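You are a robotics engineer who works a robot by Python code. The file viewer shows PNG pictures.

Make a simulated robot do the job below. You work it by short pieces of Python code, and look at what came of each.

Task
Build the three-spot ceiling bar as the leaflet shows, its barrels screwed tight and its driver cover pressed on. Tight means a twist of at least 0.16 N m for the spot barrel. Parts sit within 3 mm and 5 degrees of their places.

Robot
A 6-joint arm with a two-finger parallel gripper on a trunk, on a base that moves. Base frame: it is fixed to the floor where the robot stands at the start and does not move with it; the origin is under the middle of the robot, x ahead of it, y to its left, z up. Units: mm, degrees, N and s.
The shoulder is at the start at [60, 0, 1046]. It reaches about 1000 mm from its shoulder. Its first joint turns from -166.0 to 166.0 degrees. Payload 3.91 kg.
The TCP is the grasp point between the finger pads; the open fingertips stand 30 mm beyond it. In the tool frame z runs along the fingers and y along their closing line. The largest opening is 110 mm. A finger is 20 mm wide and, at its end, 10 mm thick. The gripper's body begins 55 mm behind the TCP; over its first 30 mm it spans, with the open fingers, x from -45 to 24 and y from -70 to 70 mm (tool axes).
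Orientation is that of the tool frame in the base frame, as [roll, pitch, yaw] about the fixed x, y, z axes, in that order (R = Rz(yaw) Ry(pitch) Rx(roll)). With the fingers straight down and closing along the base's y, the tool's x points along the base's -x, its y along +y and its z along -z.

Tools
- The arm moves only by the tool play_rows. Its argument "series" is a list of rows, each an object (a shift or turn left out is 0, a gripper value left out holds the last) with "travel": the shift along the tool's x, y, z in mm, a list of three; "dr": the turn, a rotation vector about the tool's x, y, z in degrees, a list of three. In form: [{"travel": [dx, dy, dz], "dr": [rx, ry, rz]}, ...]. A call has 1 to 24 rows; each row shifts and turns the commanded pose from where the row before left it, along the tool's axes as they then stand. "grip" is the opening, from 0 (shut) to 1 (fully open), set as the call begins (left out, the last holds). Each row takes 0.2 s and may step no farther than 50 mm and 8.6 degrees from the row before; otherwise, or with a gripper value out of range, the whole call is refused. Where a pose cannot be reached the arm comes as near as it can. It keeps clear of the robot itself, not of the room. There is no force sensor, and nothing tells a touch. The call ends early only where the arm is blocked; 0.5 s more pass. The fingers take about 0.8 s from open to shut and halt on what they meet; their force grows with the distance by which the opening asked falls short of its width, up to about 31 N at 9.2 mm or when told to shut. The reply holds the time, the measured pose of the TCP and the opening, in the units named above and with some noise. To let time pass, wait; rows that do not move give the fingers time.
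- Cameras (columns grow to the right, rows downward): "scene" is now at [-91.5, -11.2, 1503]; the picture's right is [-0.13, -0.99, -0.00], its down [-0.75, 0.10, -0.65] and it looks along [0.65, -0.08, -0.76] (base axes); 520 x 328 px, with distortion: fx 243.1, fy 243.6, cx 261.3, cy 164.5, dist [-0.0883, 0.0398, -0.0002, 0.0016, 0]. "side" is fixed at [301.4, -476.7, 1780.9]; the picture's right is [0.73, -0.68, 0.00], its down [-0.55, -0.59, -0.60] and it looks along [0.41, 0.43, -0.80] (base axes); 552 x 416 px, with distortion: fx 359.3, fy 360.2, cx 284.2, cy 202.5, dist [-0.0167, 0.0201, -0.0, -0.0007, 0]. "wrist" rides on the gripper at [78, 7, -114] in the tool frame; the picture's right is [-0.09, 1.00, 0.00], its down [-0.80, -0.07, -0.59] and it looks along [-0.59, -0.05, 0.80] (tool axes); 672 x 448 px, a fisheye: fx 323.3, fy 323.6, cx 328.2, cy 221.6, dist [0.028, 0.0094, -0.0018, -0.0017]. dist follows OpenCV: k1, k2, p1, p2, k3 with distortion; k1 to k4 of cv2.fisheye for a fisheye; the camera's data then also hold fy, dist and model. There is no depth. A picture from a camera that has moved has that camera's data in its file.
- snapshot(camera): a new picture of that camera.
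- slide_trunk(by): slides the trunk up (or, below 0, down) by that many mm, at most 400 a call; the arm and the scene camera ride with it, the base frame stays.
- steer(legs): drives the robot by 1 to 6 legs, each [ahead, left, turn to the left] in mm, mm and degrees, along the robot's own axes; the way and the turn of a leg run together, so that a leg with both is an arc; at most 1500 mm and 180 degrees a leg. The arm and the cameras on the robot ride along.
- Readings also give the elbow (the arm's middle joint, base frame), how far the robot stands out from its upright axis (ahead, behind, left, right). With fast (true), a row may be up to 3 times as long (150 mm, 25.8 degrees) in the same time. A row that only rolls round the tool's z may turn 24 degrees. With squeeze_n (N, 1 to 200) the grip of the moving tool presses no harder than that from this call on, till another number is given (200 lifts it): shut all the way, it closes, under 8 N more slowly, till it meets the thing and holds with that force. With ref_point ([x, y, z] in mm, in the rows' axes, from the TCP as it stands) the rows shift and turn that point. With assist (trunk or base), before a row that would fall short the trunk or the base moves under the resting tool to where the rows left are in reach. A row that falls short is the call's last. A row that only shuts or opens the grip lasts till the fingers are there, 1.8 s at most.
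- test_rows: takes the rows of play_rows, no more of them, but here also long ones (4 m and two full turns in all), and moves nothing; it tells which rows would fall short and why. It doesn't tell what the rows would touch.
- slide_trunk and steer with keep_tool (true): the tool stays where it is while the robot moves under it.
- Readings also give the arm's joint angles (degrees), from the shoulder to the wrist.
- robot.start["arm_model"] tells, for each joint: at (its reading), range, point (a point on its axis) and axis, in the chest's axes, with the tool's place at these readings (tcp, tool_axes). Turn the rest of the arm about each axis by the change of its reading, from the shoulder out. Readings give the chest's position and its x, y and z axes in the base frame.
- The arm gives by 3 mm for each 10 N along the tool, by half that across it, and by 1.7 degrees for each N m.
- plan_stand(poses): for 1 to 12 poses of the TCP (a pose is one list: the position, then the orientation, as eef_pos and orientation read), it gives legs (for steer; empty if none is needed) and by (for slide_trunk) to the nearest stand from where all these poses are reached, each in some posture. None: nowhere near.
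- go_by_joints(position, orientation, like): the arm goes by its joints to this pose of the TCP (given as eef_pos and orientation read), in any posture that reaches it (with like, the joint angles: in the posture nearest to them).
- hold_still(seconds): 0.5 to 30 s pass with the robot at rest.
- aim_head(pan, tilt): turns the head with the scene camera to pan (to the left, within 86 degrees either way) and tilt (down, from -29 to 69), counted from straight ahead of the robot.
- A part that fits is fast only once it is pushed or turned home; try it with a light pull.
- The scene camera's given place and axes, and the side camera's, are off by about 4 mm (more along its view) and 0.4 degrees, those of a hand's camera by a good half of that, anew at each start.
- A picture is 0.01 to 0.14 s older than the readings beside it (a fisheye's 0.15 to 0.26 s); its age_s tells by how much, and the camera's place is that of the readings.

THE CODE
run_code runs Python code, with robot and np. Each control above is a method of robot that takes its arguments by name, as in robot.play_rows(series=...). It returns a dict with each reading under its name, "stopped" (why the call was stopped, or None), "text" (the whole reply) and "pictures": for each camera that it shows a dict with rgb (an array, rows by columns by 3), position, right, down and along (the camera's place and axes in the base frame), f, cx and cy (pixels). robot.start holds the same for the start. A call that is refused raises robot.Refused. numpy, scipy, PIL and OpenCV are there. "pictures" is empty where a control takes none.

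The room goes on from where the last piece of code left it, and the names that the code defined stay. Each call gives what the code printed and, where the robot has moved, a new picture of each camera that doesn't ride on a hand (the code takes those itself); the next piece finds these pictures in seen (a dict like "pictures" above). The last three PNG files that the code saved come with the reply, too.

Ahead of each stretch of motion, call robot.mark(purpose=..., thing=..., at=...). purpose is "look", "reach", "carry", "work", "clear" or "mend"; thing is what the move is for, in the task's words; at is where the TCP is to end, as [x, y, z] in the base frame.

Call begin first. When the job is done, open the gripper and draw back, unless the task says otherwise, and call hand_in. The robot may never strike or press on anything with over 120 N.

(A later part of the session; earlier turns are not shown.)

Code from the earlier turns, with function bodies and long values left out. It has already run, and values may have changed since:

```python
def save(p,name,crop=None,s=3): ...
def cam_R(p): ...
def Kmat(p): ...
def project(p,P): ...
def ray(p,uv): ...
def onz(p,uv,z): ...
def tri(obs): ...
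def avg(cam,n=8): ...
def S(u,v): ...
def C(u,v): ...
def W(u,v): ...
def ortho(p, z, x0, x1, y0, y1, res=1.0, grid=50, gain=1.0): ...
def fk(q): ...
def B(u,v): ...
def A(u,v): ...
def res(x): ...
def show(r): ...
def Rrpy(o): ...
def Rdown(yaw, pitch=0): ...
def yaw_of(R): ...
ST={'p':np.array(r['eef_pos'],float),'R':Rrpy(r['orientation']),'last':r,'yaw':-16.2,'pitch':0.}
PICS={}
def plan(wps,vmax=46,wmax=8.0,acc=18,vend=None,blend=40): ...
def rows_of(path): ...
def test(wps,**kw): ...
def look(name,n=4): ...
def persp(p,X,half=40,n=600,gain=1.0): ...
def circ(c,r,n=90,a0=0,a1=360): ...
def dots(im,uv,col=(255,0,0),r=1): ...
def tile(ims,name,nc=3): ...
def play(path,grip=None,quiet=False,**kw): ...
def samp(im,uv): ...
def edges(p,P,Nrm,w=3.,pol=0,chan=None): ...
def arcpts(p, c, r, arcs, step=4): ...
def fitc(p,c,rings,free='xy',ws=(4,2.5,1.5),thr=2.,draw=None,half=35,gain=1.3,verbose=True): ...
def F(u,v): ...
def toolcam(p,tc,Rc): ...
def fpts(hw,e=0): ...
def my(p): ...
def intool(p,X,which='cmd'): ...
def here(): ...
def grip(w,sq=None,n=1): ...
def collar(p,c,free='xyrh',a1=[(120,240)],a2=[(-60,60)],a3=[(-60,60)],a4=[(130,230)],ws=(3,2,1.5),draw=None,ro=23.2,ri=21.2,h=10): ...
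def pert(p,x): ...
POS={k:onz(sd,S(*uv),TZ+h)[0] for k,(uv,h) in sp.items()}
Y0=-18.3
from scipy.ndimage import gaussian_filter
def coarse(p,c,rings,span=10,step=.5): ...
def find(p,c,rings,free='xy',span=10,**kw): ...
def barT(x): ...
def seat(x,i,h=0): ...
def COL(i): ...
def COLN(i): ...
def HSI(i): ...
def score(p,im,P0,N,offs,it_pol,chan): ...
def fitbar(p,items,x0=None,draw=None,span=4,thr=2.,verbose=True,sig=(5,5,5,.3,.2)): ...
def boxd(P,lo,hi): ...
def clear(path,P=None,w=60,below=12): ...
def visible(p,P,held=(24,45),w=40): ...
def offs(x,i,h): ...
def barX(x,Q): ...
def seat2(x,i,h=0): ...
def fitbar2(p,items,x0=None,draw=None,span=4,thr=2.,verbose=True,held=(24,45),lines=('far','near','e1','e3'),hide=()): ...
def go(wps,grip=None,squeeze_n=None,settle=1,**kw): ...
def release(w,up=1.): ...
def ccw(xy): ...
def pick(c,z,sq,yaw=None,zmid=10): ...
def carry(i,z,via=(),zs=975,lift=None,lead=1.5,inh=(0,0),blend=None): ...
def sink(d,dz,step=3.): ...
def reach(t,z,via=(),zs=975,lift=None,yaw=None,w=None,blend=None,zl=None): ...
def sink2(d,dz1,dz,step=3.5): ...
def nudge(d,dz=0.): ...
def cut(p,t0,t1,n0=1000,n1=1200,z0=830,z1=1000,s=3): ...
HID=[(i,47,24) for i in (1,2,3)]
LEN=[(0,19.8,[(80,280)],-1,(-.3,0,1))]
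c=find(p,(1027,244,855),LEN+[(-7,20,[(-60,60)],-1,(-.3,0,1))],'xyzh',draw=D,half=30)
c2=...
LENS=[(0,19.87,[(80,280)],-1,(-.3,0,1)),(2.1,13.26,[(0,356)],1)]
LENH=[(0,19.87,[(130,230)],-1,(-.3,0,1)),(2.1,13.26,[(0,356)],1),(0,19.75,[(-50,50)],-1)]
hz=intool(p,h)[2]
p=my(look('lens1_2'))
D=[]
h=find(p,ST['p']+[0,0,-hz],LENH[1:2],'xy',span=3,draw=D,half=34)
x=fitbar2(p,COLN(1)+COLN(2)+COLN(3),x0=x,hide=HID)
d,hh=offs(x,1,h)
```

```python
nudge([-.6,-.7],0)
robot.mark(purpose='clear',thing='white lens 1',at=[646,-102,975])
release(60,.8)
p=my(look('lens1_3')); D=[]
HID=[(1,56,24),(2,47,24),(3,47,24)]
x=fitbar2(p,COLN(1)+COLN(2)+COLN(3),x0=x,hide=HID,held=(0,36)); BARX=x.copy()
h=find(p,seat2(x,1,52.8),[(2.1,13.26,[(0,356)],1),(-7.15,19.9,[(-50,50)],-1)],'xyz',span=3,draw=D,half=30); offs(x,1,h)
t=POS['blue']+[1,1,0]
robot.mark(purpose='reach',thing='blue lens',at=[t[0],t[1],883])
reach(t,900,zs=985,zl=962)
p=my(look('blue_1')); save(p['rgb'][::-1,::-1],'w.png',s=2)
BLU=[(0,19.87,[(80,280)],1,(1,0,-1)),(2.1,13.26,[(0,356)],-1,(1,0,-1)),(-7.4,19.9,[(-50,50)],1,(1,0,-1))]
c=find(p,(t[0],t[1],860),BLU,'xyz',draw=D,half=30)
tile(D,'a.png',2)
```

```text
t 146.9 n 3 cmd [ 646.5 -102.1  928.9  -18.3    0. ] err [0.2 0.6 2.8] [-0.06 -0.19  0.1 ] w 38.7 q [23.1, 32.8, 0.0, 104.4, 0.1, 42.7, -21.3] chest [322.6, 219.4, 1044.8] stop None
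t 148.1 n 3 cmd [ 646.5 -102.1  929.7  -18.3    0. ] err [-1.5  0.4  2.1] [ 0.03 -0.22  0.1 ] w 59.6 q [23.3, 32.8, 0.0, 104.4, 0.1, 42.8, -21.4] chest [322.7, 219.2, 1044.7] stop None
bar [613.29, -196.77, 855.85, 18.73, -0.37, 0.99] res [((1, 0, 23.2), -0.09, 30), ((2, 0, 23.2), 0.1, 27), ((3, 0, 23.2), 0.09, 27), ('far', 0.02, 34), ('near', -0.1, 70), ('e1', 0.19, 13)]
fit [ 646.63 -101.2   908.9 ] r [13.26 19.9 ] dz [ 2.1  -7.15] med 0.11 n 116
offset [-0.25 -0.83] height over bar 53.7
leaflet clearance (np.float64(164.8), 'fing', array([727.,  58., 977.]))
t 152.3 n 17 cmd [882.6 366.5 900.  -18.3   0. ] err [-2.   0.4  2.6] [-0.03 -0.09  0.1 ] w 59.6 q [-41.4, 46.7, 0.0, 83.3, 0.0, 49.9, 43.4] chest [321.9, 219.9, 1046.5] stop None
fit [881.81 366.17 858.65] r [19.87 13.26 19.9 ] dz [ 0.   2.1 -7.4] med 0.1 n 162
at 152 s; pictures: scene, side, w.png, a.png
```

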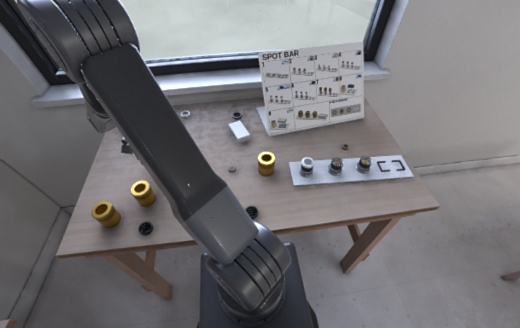

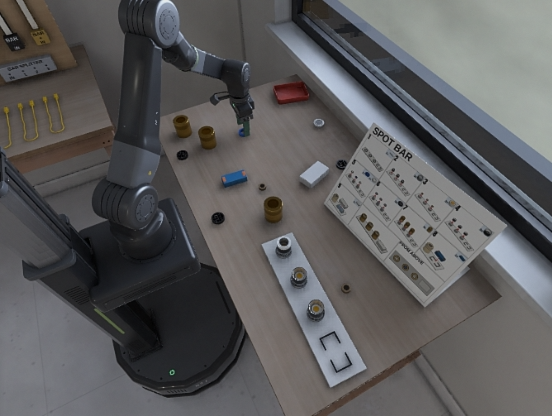

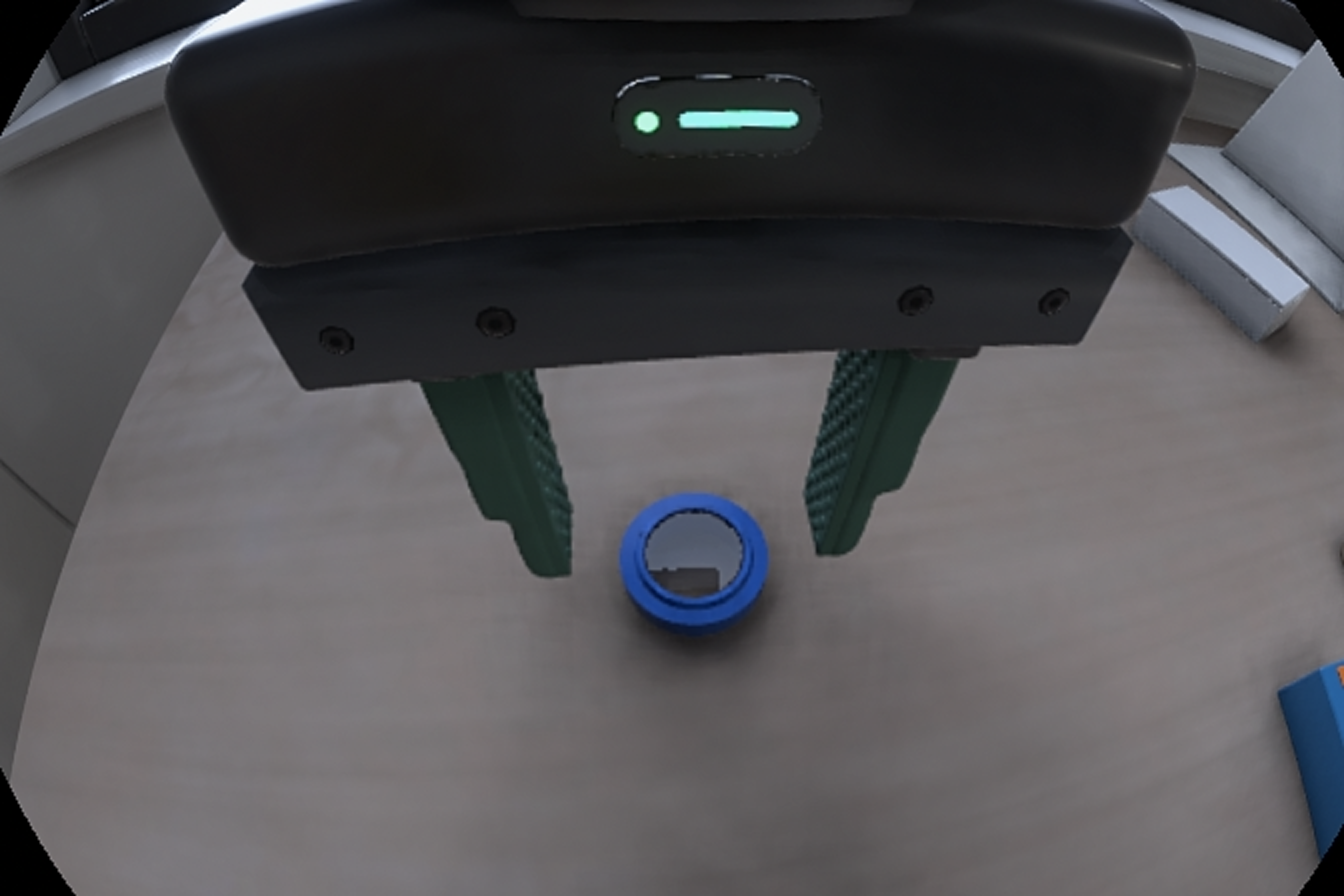

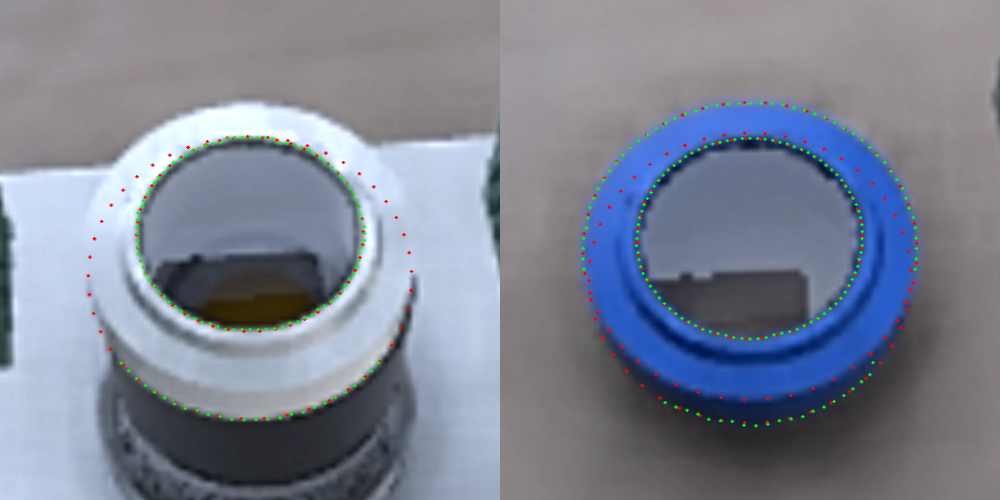

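```python
pick(c,881.5,20)
p=my(look('blue_2')); D=[]
BLUH=[(0,19.87,[(130,230)],1,(1,0,-1)),(2.1,13.26,[(0,356)],-1,(1,0,-1)),(-7.4,19.9,[(-50,50)],1,(1,0,-1))]
h=find(p,ST['p']+[0,0,-22.7],BLUH,'xyz',span=3); hz=intool(p,h)[2]; print(intool(p,h))
robot.mark(purpose='carry',thing='blue lens',at=[614,-197,932])
carry(2,940,zs=985,lift=970,lead=0,blend=[40,35])
p=my(look('lens2_1'))
h=find(p,ST['p']+[0,0,-hz],BLUH,'xy',span=3,draw=D,half=30); print(intool(p,h))
x=fitbar2(p,COLN(1)+COLN(2)+COLN(3),hide=HID); d,hh=offs(x,2,h)
D.append(persp(p,seat2(x,2,44),32,500,1.3)[0])
D.append(persp(p,seat2(x,1,38),38,500,1.)[0])
tile(D,'a.png')
```

```text
t 153.2 n 3 cmd [881.8 366.2 881.5 -18.3   0. ] err [-0.3  0.5  3. ] [-0.13 -0.06  0.1 ] w 59.6 q [-41.4, 48.6, 0.0, 83.6, -0.1, 47.8, 43.3] chest [322.0, 220.0, 1046.5] stop None
t 154.7 n 1 cmd [881.8 366.2 881.5 -18.3   0. ] err [-0.7  0.7  3.3] [0.03 0.09 0.2 ] w 38.8 q [-41.3, 48.6, 0.0, 83.5, 0.2, 48.0, 43.1] chest [322.0, 220.0, 1046.5] stop None
fit [880.53 366.74 858.71] r [19.87 13.26 19.9 ] dz [ 0.   2.1 -7.4] med 0.1 n 141
[ 1.39666203  0.14353924 22.79007547]
t 159.0 n 20 cmd [ 613.8 -196.8  940.   -18.3    0. ] err [-0.1 -1.3  1.5] [0.13 0.06 0.2 ] w 38.8 q [35.4, 36.8, 0.0, 93.8, -0.1, 49.5, -33.4] chest [322.0, 217.3, 1046.1] stop None
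fit [ 612.58 -196.17  917.21] r [19.87 13.26 19.9 ] dz [ 0.   2.1 -7.4] med 0.1 n 142
[ 1.30015543  0.19005515 22.79007547]
bar [615.22, -195.45, 853.6, 18.8, -0.3, 0.33] res [((1, 0, 23.2), 0.29, 31), ((2, 0, 23.2), -0.33, 31), ((3, 0, 23.2), 0.26, 27), ('far', -0.03, 43), ('near', -0.09, 97), ('e1', 0.5, 12), ('e3', 0.19, 18)]
offset [3.09 0.91] height over bar 63.61
at 159 s; pictures: scene, side, a.png
```

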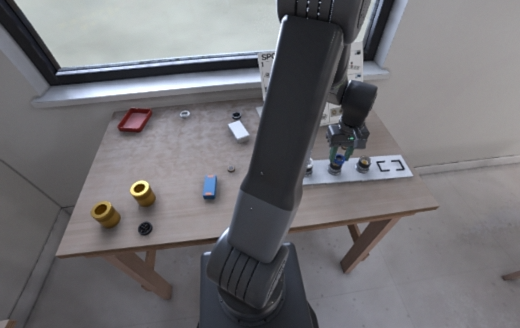

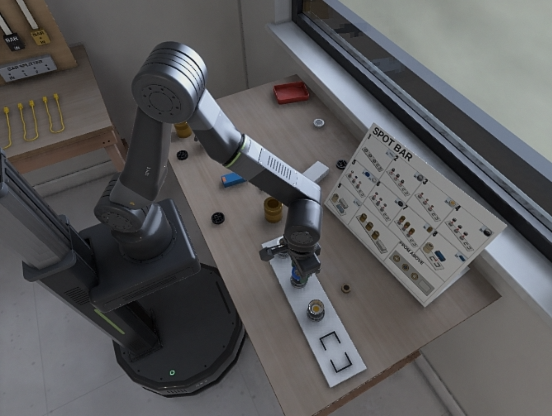

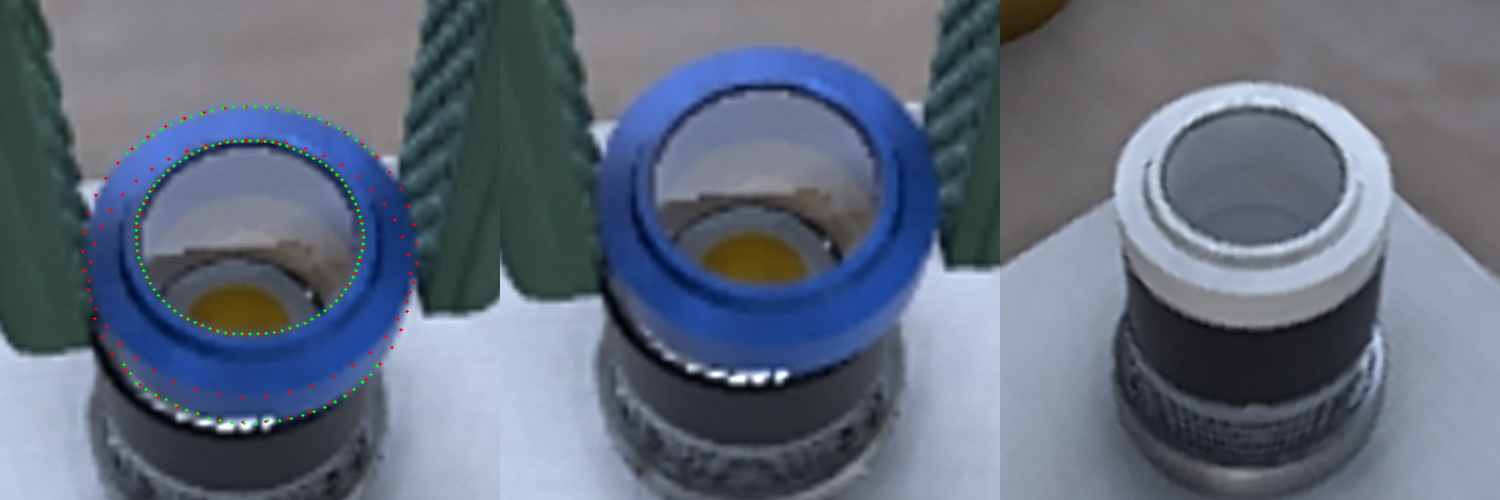

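```python
sink2(d-np.array([1.2,1.1]),3,hh-53.0)
p=my(look('lens2_2')); D=[]
h=find(p,ST['p']+[0,0,-hz],BLUH,'xy',span=3,draw=D,half=34); print(intool(p,h))
x=fitbar2(p,COLN(1)+COLN(2)+COLN(3),x0=x,hide=HID); d,hh=offs(x,2,h); BARX=x.copy()
D.append(persp(p,seat2(x,2,40),32,500,1.3)[0])
tile(D,'a.png',2)
```

```text
t 160.3 n 6 cmd [ 615.6 -196.9  929.4  -18.3    0. ] err [-2.5 -1.5  2.1] [0.13 0.06 0.2 ] w 38.8 q [35.2, 38.0, 0.0, 94.0, -0.1, 48.0, -33.2] chest [321.9, 217.3, 1046.2] stop None
fit [ 614.46 -196.37  906.6 ] r [19.87 13.26 19.9 ] dz [ 0.   2.1 -7.4] med 0.1 n 142
[ 1.30720024  0.17844086 22.79007547]
bar [615.03, -195.29, 852.87, 18.81, -0.35, 0.38] res [((1, 0, 23.2), 0.24, 31), ((2, 0, 23.2), -0.17, 29), ((3, 0, 23.2), 0.36, 30), ('far', -0.0, 43), ('near', -0.07, 93), ('e1', 0.62, 12), ('e3', 0.21, 13)]
offset [1.02 1.27] height over bar 53.74
at 160 s; pictures: scene, side, a.png
```

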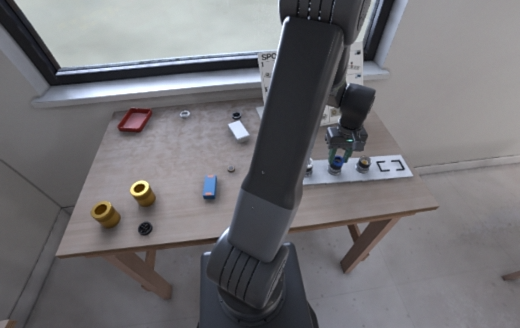

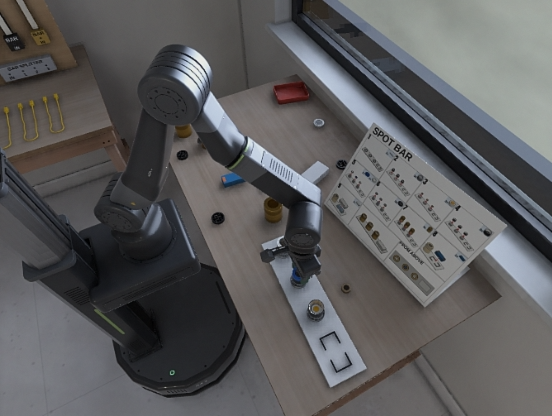

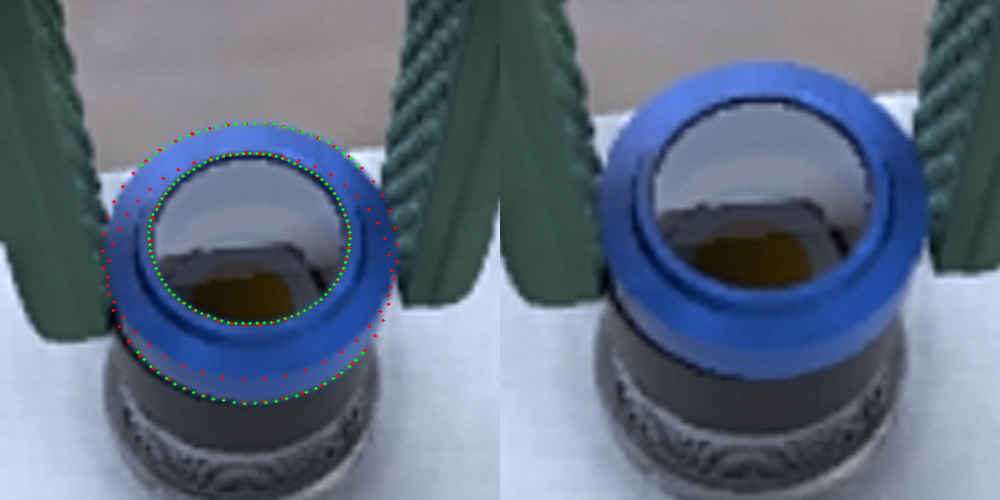

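```python
nudge([.8,1.0],-.3)
p=my(look('lens2_3')); D=[]
h=find(p,ST['p']+[0,0,-hz],BLUH,'xy',span=3,draw=D,half=34); print(intool(p,h))
x=fitbar2(p,COLN(1)+COLN(2)+COLN(3),x0=x,hide=HID); d,hh=offs(x,2,h); BARX=x.copy()
D.append(persp(p,seat2(x,2,40),32,500,1.3)[0])
tile(D,'a.png',2)
```

```text
t 161.0 n 3 cmd [ 616.4 -195.9  929.1  -18.3    0. ] err [-2.5 -2.2  0.9] [0.03 0.09 0.2 ] w 38.8 q [35.0, 38.0, 0.0, 94.2, -0.2, 47.9, -33.1] chest [321.9, 217.3, 1046.2] stop None
fit [ 615.27 -195.36  906.3 ] r [19.87 13.26 19.9 ] dz [ 0.   2.1 -7.4] med 0.1 n 142
[ 1.2958092   0.18288198 22.79007547]
bar [615.7, -194.67, 852.98, 18.79, -0.28, 0.48] res [((1, 0, 23.2), 0.37, 31), ((2, 0, 23.2), -0.18, 29), ((3, 0, 23.2), 0.39, 29), ('far', -0.0, 42), ('near', -0.08, 93), ('e1', 0.65, 12), ('e3', 0.3, 13)]
offset [0.94 0.8 ] height over bar 53.32
at 161 s; pictures: scene, side, a.png
```

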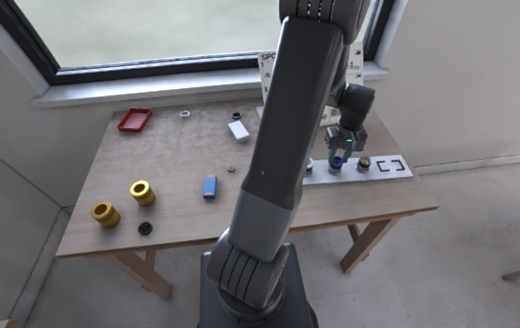

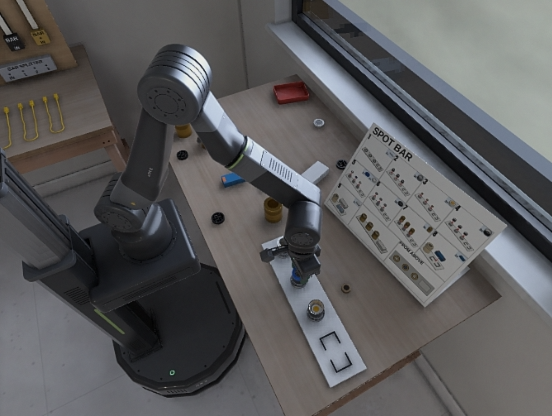

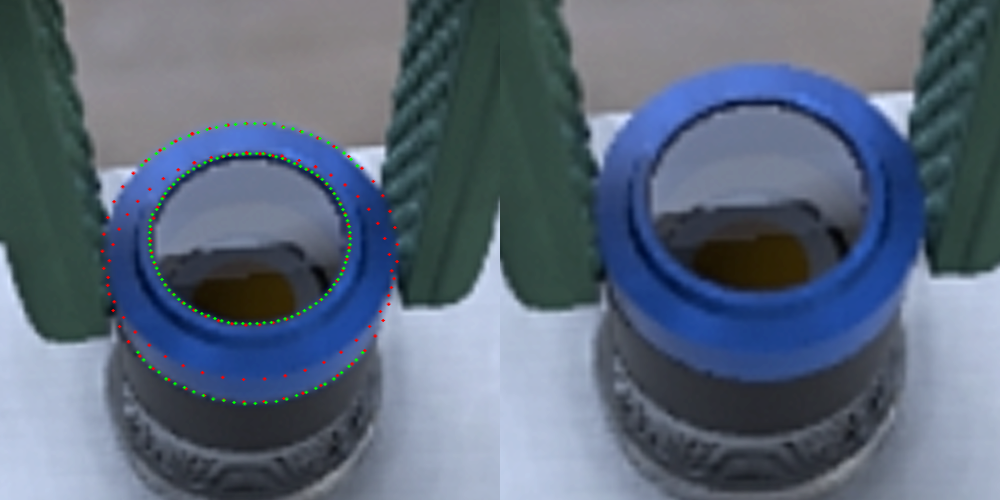

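```python
robot.mark(purpose='clear',thing='blue lens',at=[616,-196,975])
release(60,.8)
p=my(look('lens2_4')); D=[]
HID=[(1,56,24),(2,56,24),(3,47,24)]
x=fitbar2(p,COLN(1)+COLN(2)+COLN(3),x0=x,hide=HID,held=(0,36)); BARX=x.copy()
h=find(p,seat2(x,2,53.2),BLU,'xyz',span=3,draw=D,half=30); offs(x,2,h)
t=np.array([1121.5,210.5])
robot.mark(purpose='reach',thing='white lens 2',at=[t[0],t[1],883])
reach(t,900,zs=985,zl=950,via=[(800,40,980,Y0,0)])
p=my(look('lensB_1')); save(p['rgb'][::-1,::-1],'w.png',s=2)
c=find(p,(t[0],t[1],860),LENS+[(0,19.75,[(-50,50)],-1)],'xyz',draw=D,half=30)
tile(D,'a.png',2)
```

```text
t 163.0 n 3 cmd [ 616.4 -195.9  929.9  -18.3    0. ] err [-0.6  1.4 -0.1] [0.13 0.06 0.2 ] w 60.0 q [34.8, 37.9, 0.0, 94.5, -0.1, 47.8, -32.9] chest [322.0, 217.4, 1046.1] stop None
bar [615.64, -195.61, 854.69, 18.79, -0.28, 0.42] res [((1, 0, 23.2), 0.29, 31), ((2, 0, 23.2), -0.19, 30), ((3, 0, 23.2), 0.21, 27), ('far', 0.0, 36), ('near', -0.09, 93), ('e1', 0.8, 12), ('e3', 0.21, 13)]
fit [ 615.36 -195.54  907.7 ] r [19.87 13.26 19.9 ] dz [ 0.   2.1 -7.4] med 0.1 n 167
offset [0.73 0.06] height over bar 53.01
leaflet clearance (np.float64(88.2), 'fing', array([843.,  60., 976.]))
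t 167.9 n 19 cmd [1121.5  210.5  900.   -18.3    0. ] err [0.  1.  4.1] [0.03 0.09 0.2 ] w 60.0 q [-22.0, 72.0, 0.0, 28.8, 0.0, 79.3, 23.9] chest [324.2, 218.3, 1044.5] stop None
fit [1121.69  209.23  858.98] r [19.87 13.26 19.75] dz [0.  2.1 0. ] med 0.1 n 167
at 168 s; pictures: scene, side, w.png, a.png
```

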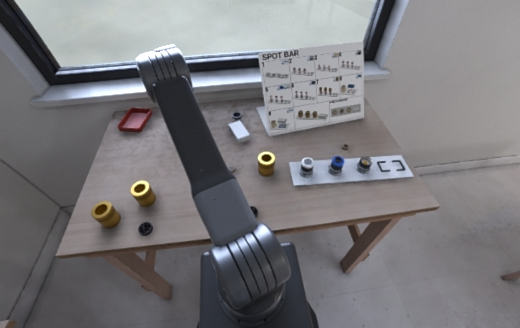

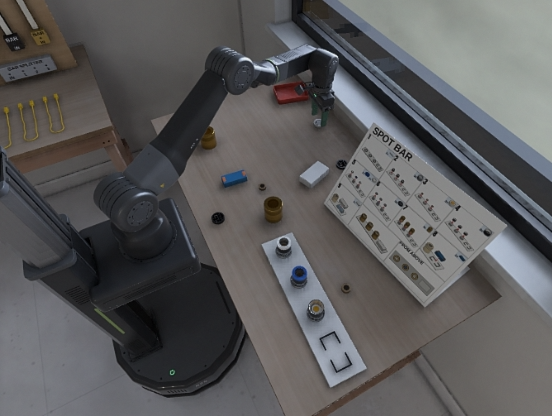

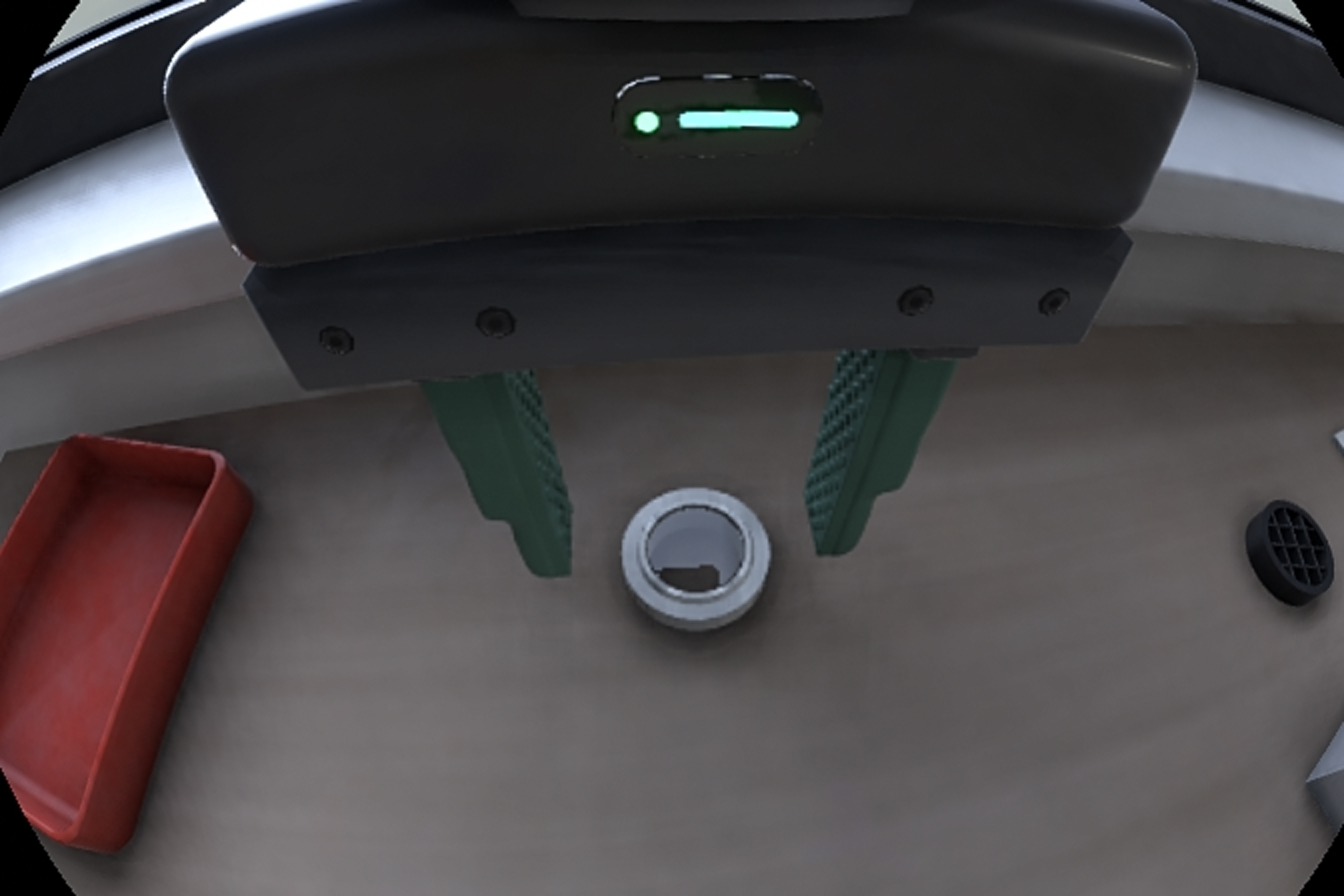

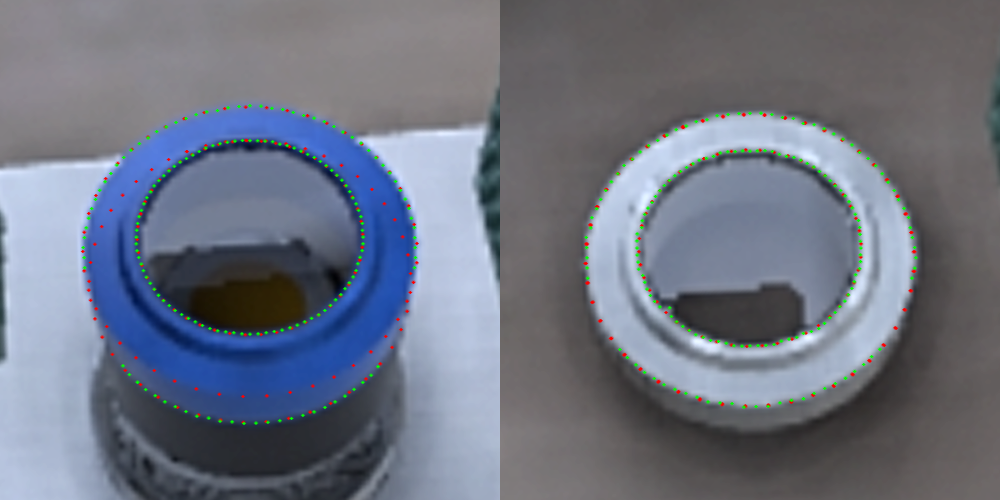

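```python
pick(c,881.7,20)
p=my(look('lensB_2')); D=[]
h=find(p,ST['p']+[0,0,-22.7],LENH,'xyz',span=3); hz=intool(p,h)[2]; print(intool(p,h))
robot.mark(purpose='carry',thing='white lens 2',at=[583,-291,931])
carry(3,939,zs=982,lift=950,lead=0,via=[(780,40,985,Y0,0)],blend=[35,90,35])
p=my(look('lens3_1'))
h=find(p,ST['p']+[0,0,-hz],LENH[1:2],'xy',span=3,draw=D,half=30); print(intool(p,h))
x=fitbar2(p,COLN(1)+COLN(2)+COLN(3),hide=HID); d,hh=offs(x,3,h)
rf=find(p,seat2(x,3,44.3),[(-20,20,[(-55,55)],1)],'xy',span=2,draw=D,half=32); e=rf-seat2(x,3,44.3); print('reflector off seat',e)
D.append(persp(p,seat2(x,2,38),38,500,1.)[0])
tile(D,'a.png')
```

```text
t 168.8 n 3 cmd [1121.7  209.2  881.7  -18.3    0. ] err [-1.5  1.1  2.6] [-0.06  0.13  0.2 ] w 60.0 q [-21.8, 73.1, 0.0, 29.5, 0.0, 77.4, 23.7] chest [324.3, 218.3, 1044.5] stop None
t 170.7 n 1 cmd [1121.7  209.2  881.7  -18.3    0. ] err [-1.3  0.8  3. ] [-0.03 -0.09  0.2 ] w 38.8 q [-21.8, 73.0, 0.0, 29.7, 0.0, 77.2, 23.7] chest [324.2, 218.3, 1044.5] stop None
fit [1122.    209.32  859.3 ] r [19.87 13.26 19.75] dz [0.  2.1 0. ] med 0.1 n 142
[-0.26607324  0.17636094 22.40052463]
t 176.1 n 23 cmd [ 583.7 -290.2  939.   -18.3    0. ] err [-1.7 -0.6  1.8] [ 0.06 -0.13  0.2 ] w 38.8 q [44.2, 43.5, 0.0, 81.1, 0.0, 55.4, -42.4] chest [321.1, 218.9, 1046.0] stop None
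fit [ 584.02 -290.13  916.6 ] r [13.26] dz [2.1] med 0.11 n 90
[-0.32190486  0.20209059 22.40052463]
bar [615.79, -194.71, 852.32, 18.8, -0.32, 0.39] res [((1, 0, 23.2), 0.36, 30), ((2, 0, 23.2), -0.01, 31), ((3, 0, 23.2), 0.0, 29), ('far', 0.11, 44), ('near', -0.01, 102), ('e1', 0.64, 9), ('e3', 0.05, 24)]
offset [0.07 0.95] height over bar 63.73
fit [ 583.47 -288.59  897.17] r [20.] dz [-20.] med 0.1 n 27
reflector off seat [-0.46295905  0.65372715  0.        ]
at 176 s; pictures: scene, side, a.png
```

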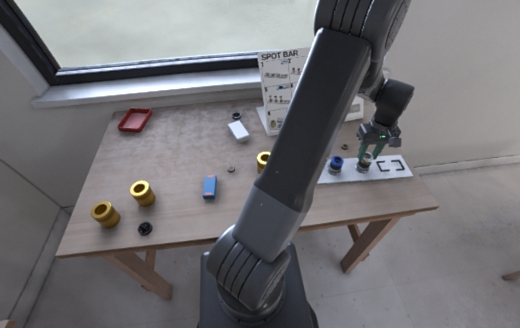

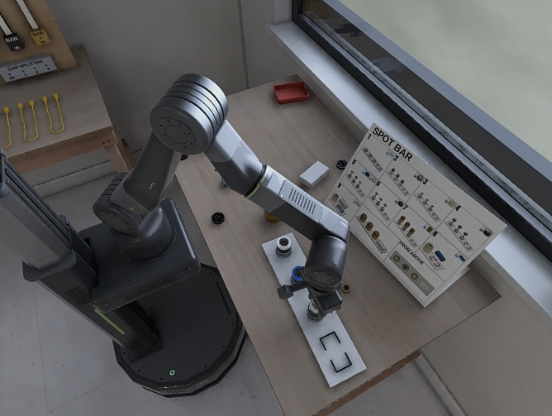

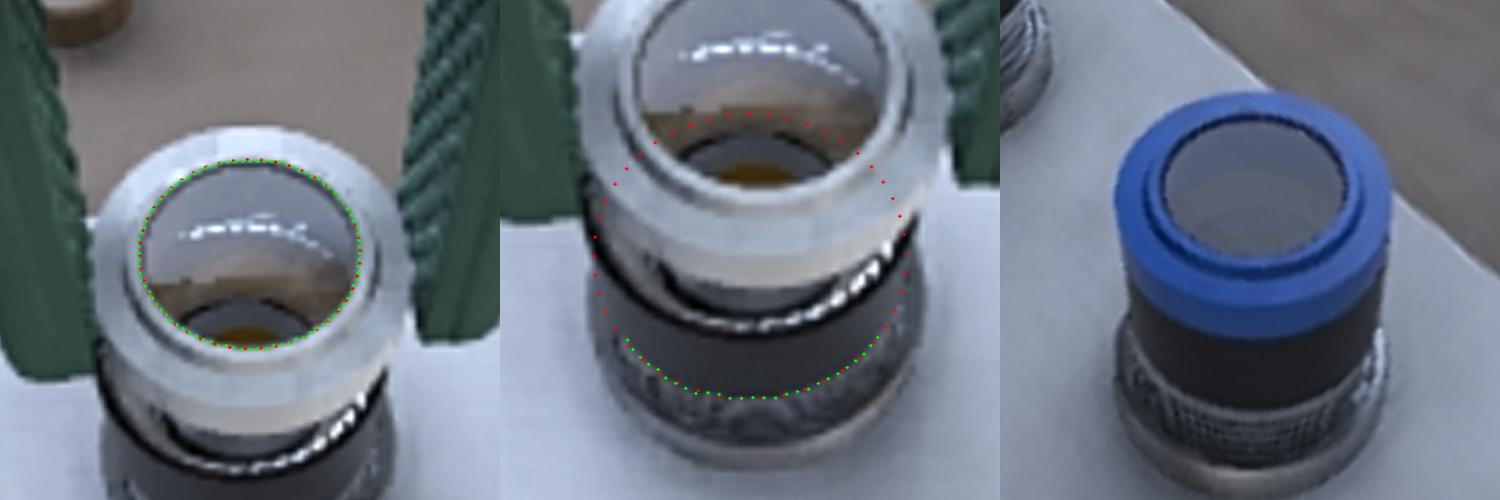

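```python
sink2(d+.5*e[:2]-np.array([.5,.8]),3,hh-53.0)
p=my(look('lens3_2')); D=[]
h=find(p,ST['p']+[0,0,-hz],LENH[1:2],'xy',span=3,draw=D,half=34); print(intool(p,h))
x=fitbar2(p,COLN(1)+COLN(2)+COLN(3),x0=x,hide=HID); d,hh=offs(x,3,h); BARX=x.copy()
D.append(persp(p,seat2(x,3,40),32,500,1.3)[0])
tile(D,'a.png',2)
```

```text
t 177.4 n 6 cmd [ 583.  -289.7  928.3  -18.3    0. ] err [-1.9  0.5  2.9] [-0.03 -0.09  0.2 ] w 38.8 q [44.2, 44.3, 0.0, 81.6, -0.1, 54.0, -42.3] chest [321.0, 219.2, 1046.1] stop None
fit [ 583.39 -289.66  905.87] r [13.26] dz [2.1] med 0.11 n 90
[-0.35035104  0.21036828 22.40052463]
bar [614.79, -196.5, 850.82, 18.8, -0.35, 0.35] res [((1, 0, 23.2), 0.37, 31), ((2, 0, 23.2), 0.14, 28), ((3, 0, 23.2), 0.15, 31), ('far', 0.07, 44), ('near', -0.03, 101), ('e1', 0.62, 9), ('e3', 0.07, 24)]
offset [-0.41 -1.29] height over bar 54.44
at 177 s; pictures: scene, side, a.png
```

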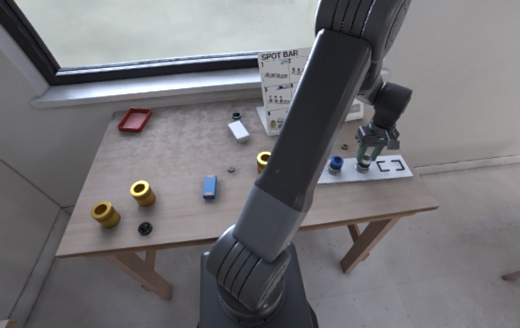

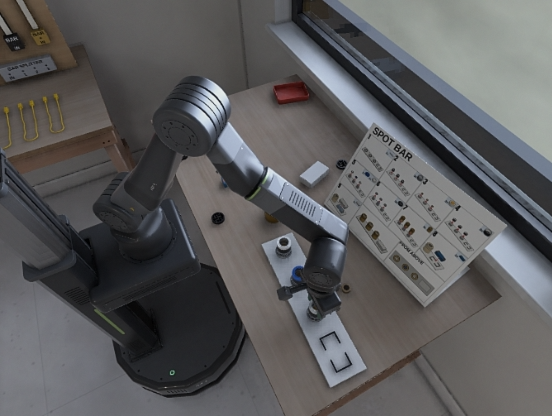

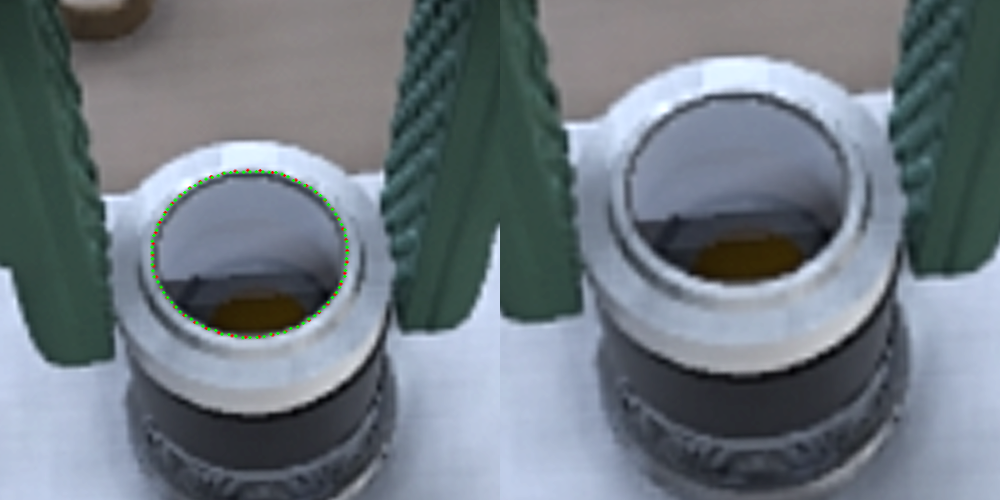

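```python
nudge([-.4,-1.2],0.2)
robot.mark(purpose='clear',thing='white lens 2',at=[583,-291,975])
release(60,.8)
p=my(look('lens3_3')); D=[]
HID=[(i,56,24) for i in (1,2,3)]
x=fitbar2(p,COLN(1)+COLN(2)+COLN(3),x0=x,hide=HID,held=(0,36)); BARX=x.copy()
h=find(p,seat2(x,3,53.2),[(2.1,13.26,[(0,356)],1),(-7.15,19.9,[(-50,50)],-1)],'xyz',span=3,draw=D,half=30); offs(x,3,h)
t=np.array([577.,122])
robot.mark(purpose='reach',thing='louvre 1',at=[t[0],t[1],881])
reach(t,899,zs=975,zl=965,yaw=-48)
p=my(look('louvB_1')); save(p['rgb'][::-1,::-1],'w.png',s=2)
LOU=[(0,19.85,[(80,280)],1),(-10,19.9,[(-60,60)],1)]
c=find(p,(t[0],t[1],857),LOU,'xyzh',draw=D,half=30)
D.append(persp(p,c,30,500,2.5)[0])
tile(D,'a.png')
```

```text
t 178.1 n 3 cmd [ 582.6 -290.9  928.5  -18.3    0. ] err [-0.7 -0.2  3.3] [ 0.06 -0.13  0.2 ] w 38.8 q [44.3, 44.3, 0.0, 81.4, 0.0, 54.2, -42.4] chest [321.0, 219.1, 1046.0] stop None
t 179.3 n 3 cmd [ 582.6 -290.9  929.3  -18.3    0. ] err [-0.7 -0.1  0.7] [ 0.06 -0.13  0.2 ] w 59.6 q [44.3, 44.4, 0.0, 81.5, 0.0, 54.1, -42.5] chest [321.1, 218.9, 1046.0] stop None
bar [615.3, -196.73, 853.44, 18.8, -0.32, 0.31] res [((1, 0, 23.2), 0.4, 31), ((2, 0, 23.2), 0.1, 29), ((3, 0, 23.2), 0.22, 28), ('far', 0.1, 35), ('near', -0.07, 100), ('e1', 0.53, 9), ('e3', 0.07, 24)]
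fit [ 583.04 -291.14  908.12] r [13.26 19.9 ] dz [ 2.1  -7.15] med 0.11 n 116
offset [ 0.41 -0.06] height over bar 54.12
leaflet clearance (np.float64(217.3), 'fing', array([ 583., -291.,  935.]))
t 182.9 n 14 cmd [577. 122. 899. -48.   0.] err [-2.   1.3 -0.3] [-0.   0.   0.1] w 59.6 q [-12.2, 23.5, 0.0, 136.6, -0.1, 19.9, 44.0] chest [321.2, 219.2, 1045.8] stop None
fit [579.93 121.75 856.77] r [19.85 19.9 ] dz [  0.   -10.11] med 0.1 n 82
at 183 s; pictures: scene, side, w.png, a.png
```

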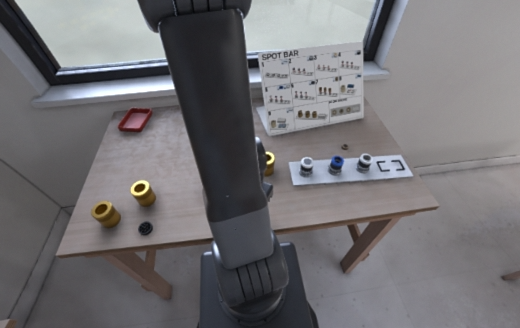

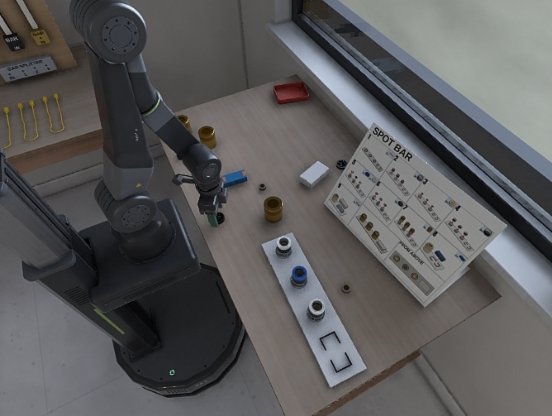

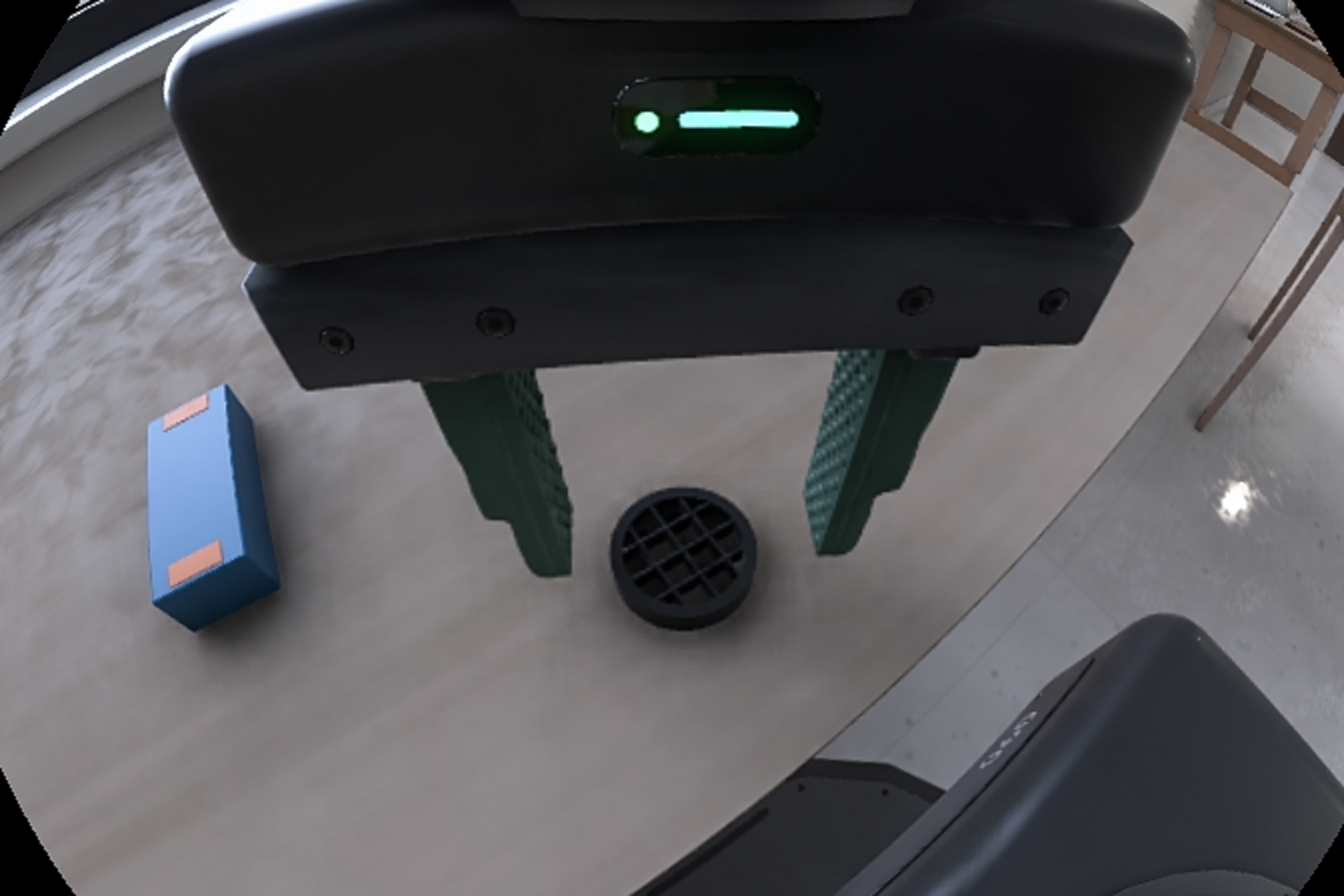

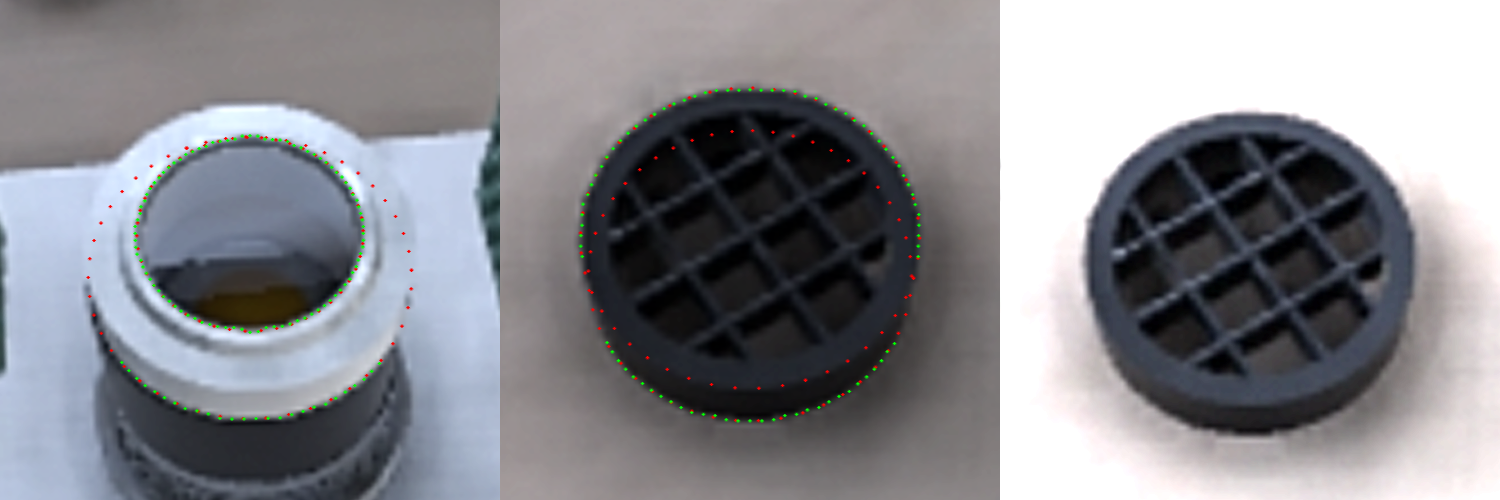

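```python
def gridangle(p,c,draw=None):
    g=np.arange(-14,14.01,.25); X,Y=np.meshgrid(g,g); m=np.hypot(X,Y)<14
    uv=project(p,np.c_[X.ravel()+c[0],Y.ravel()+c[1],np.full(X.size,c[2])]); v=samp(p['rgb'],uv).mean(1).reshape(X.shape)
    v=np.clip(v,None,np.percentile(v[m],97)); hp=v-gaussian_filter(v,4); best=[]
    for a in np.arange(-45,45,.5):
        sc=0
        for b in (a,a+90):
            u=X*np.cos(np.radians(b))+Y*np.sin(np.radians(b)); k=np.round(u[m]/.4).astype(int)+40
            sc+=(np.bincount(k,hp[m])**2/np.maximum(np.bincount(k),1)).sum()
        best.append((sc,a))
    return max(best)[1]
ga=gridangle(p,c); print('grid',ga,'bar',-18.7)
pl=PICS['leaf']; im=pl['rgb'][::-1,::-1]; im2=np.clip(im*1.7,0,255).astype(np.uint8)
save(im2,'a.png',(392,385,468,422),20)
save(im2,'b.png',(268,388,352,428),18)
save(im2,'c.png',(262,305,342,352),18)
print(gridangle(my('refB_1'),np.r_[POS['louvC'][:2],858]))
```

```text
grid -19.0 bar -18.7
-31.0
at 183 s; pictures: a.png, b.png, c.png
```

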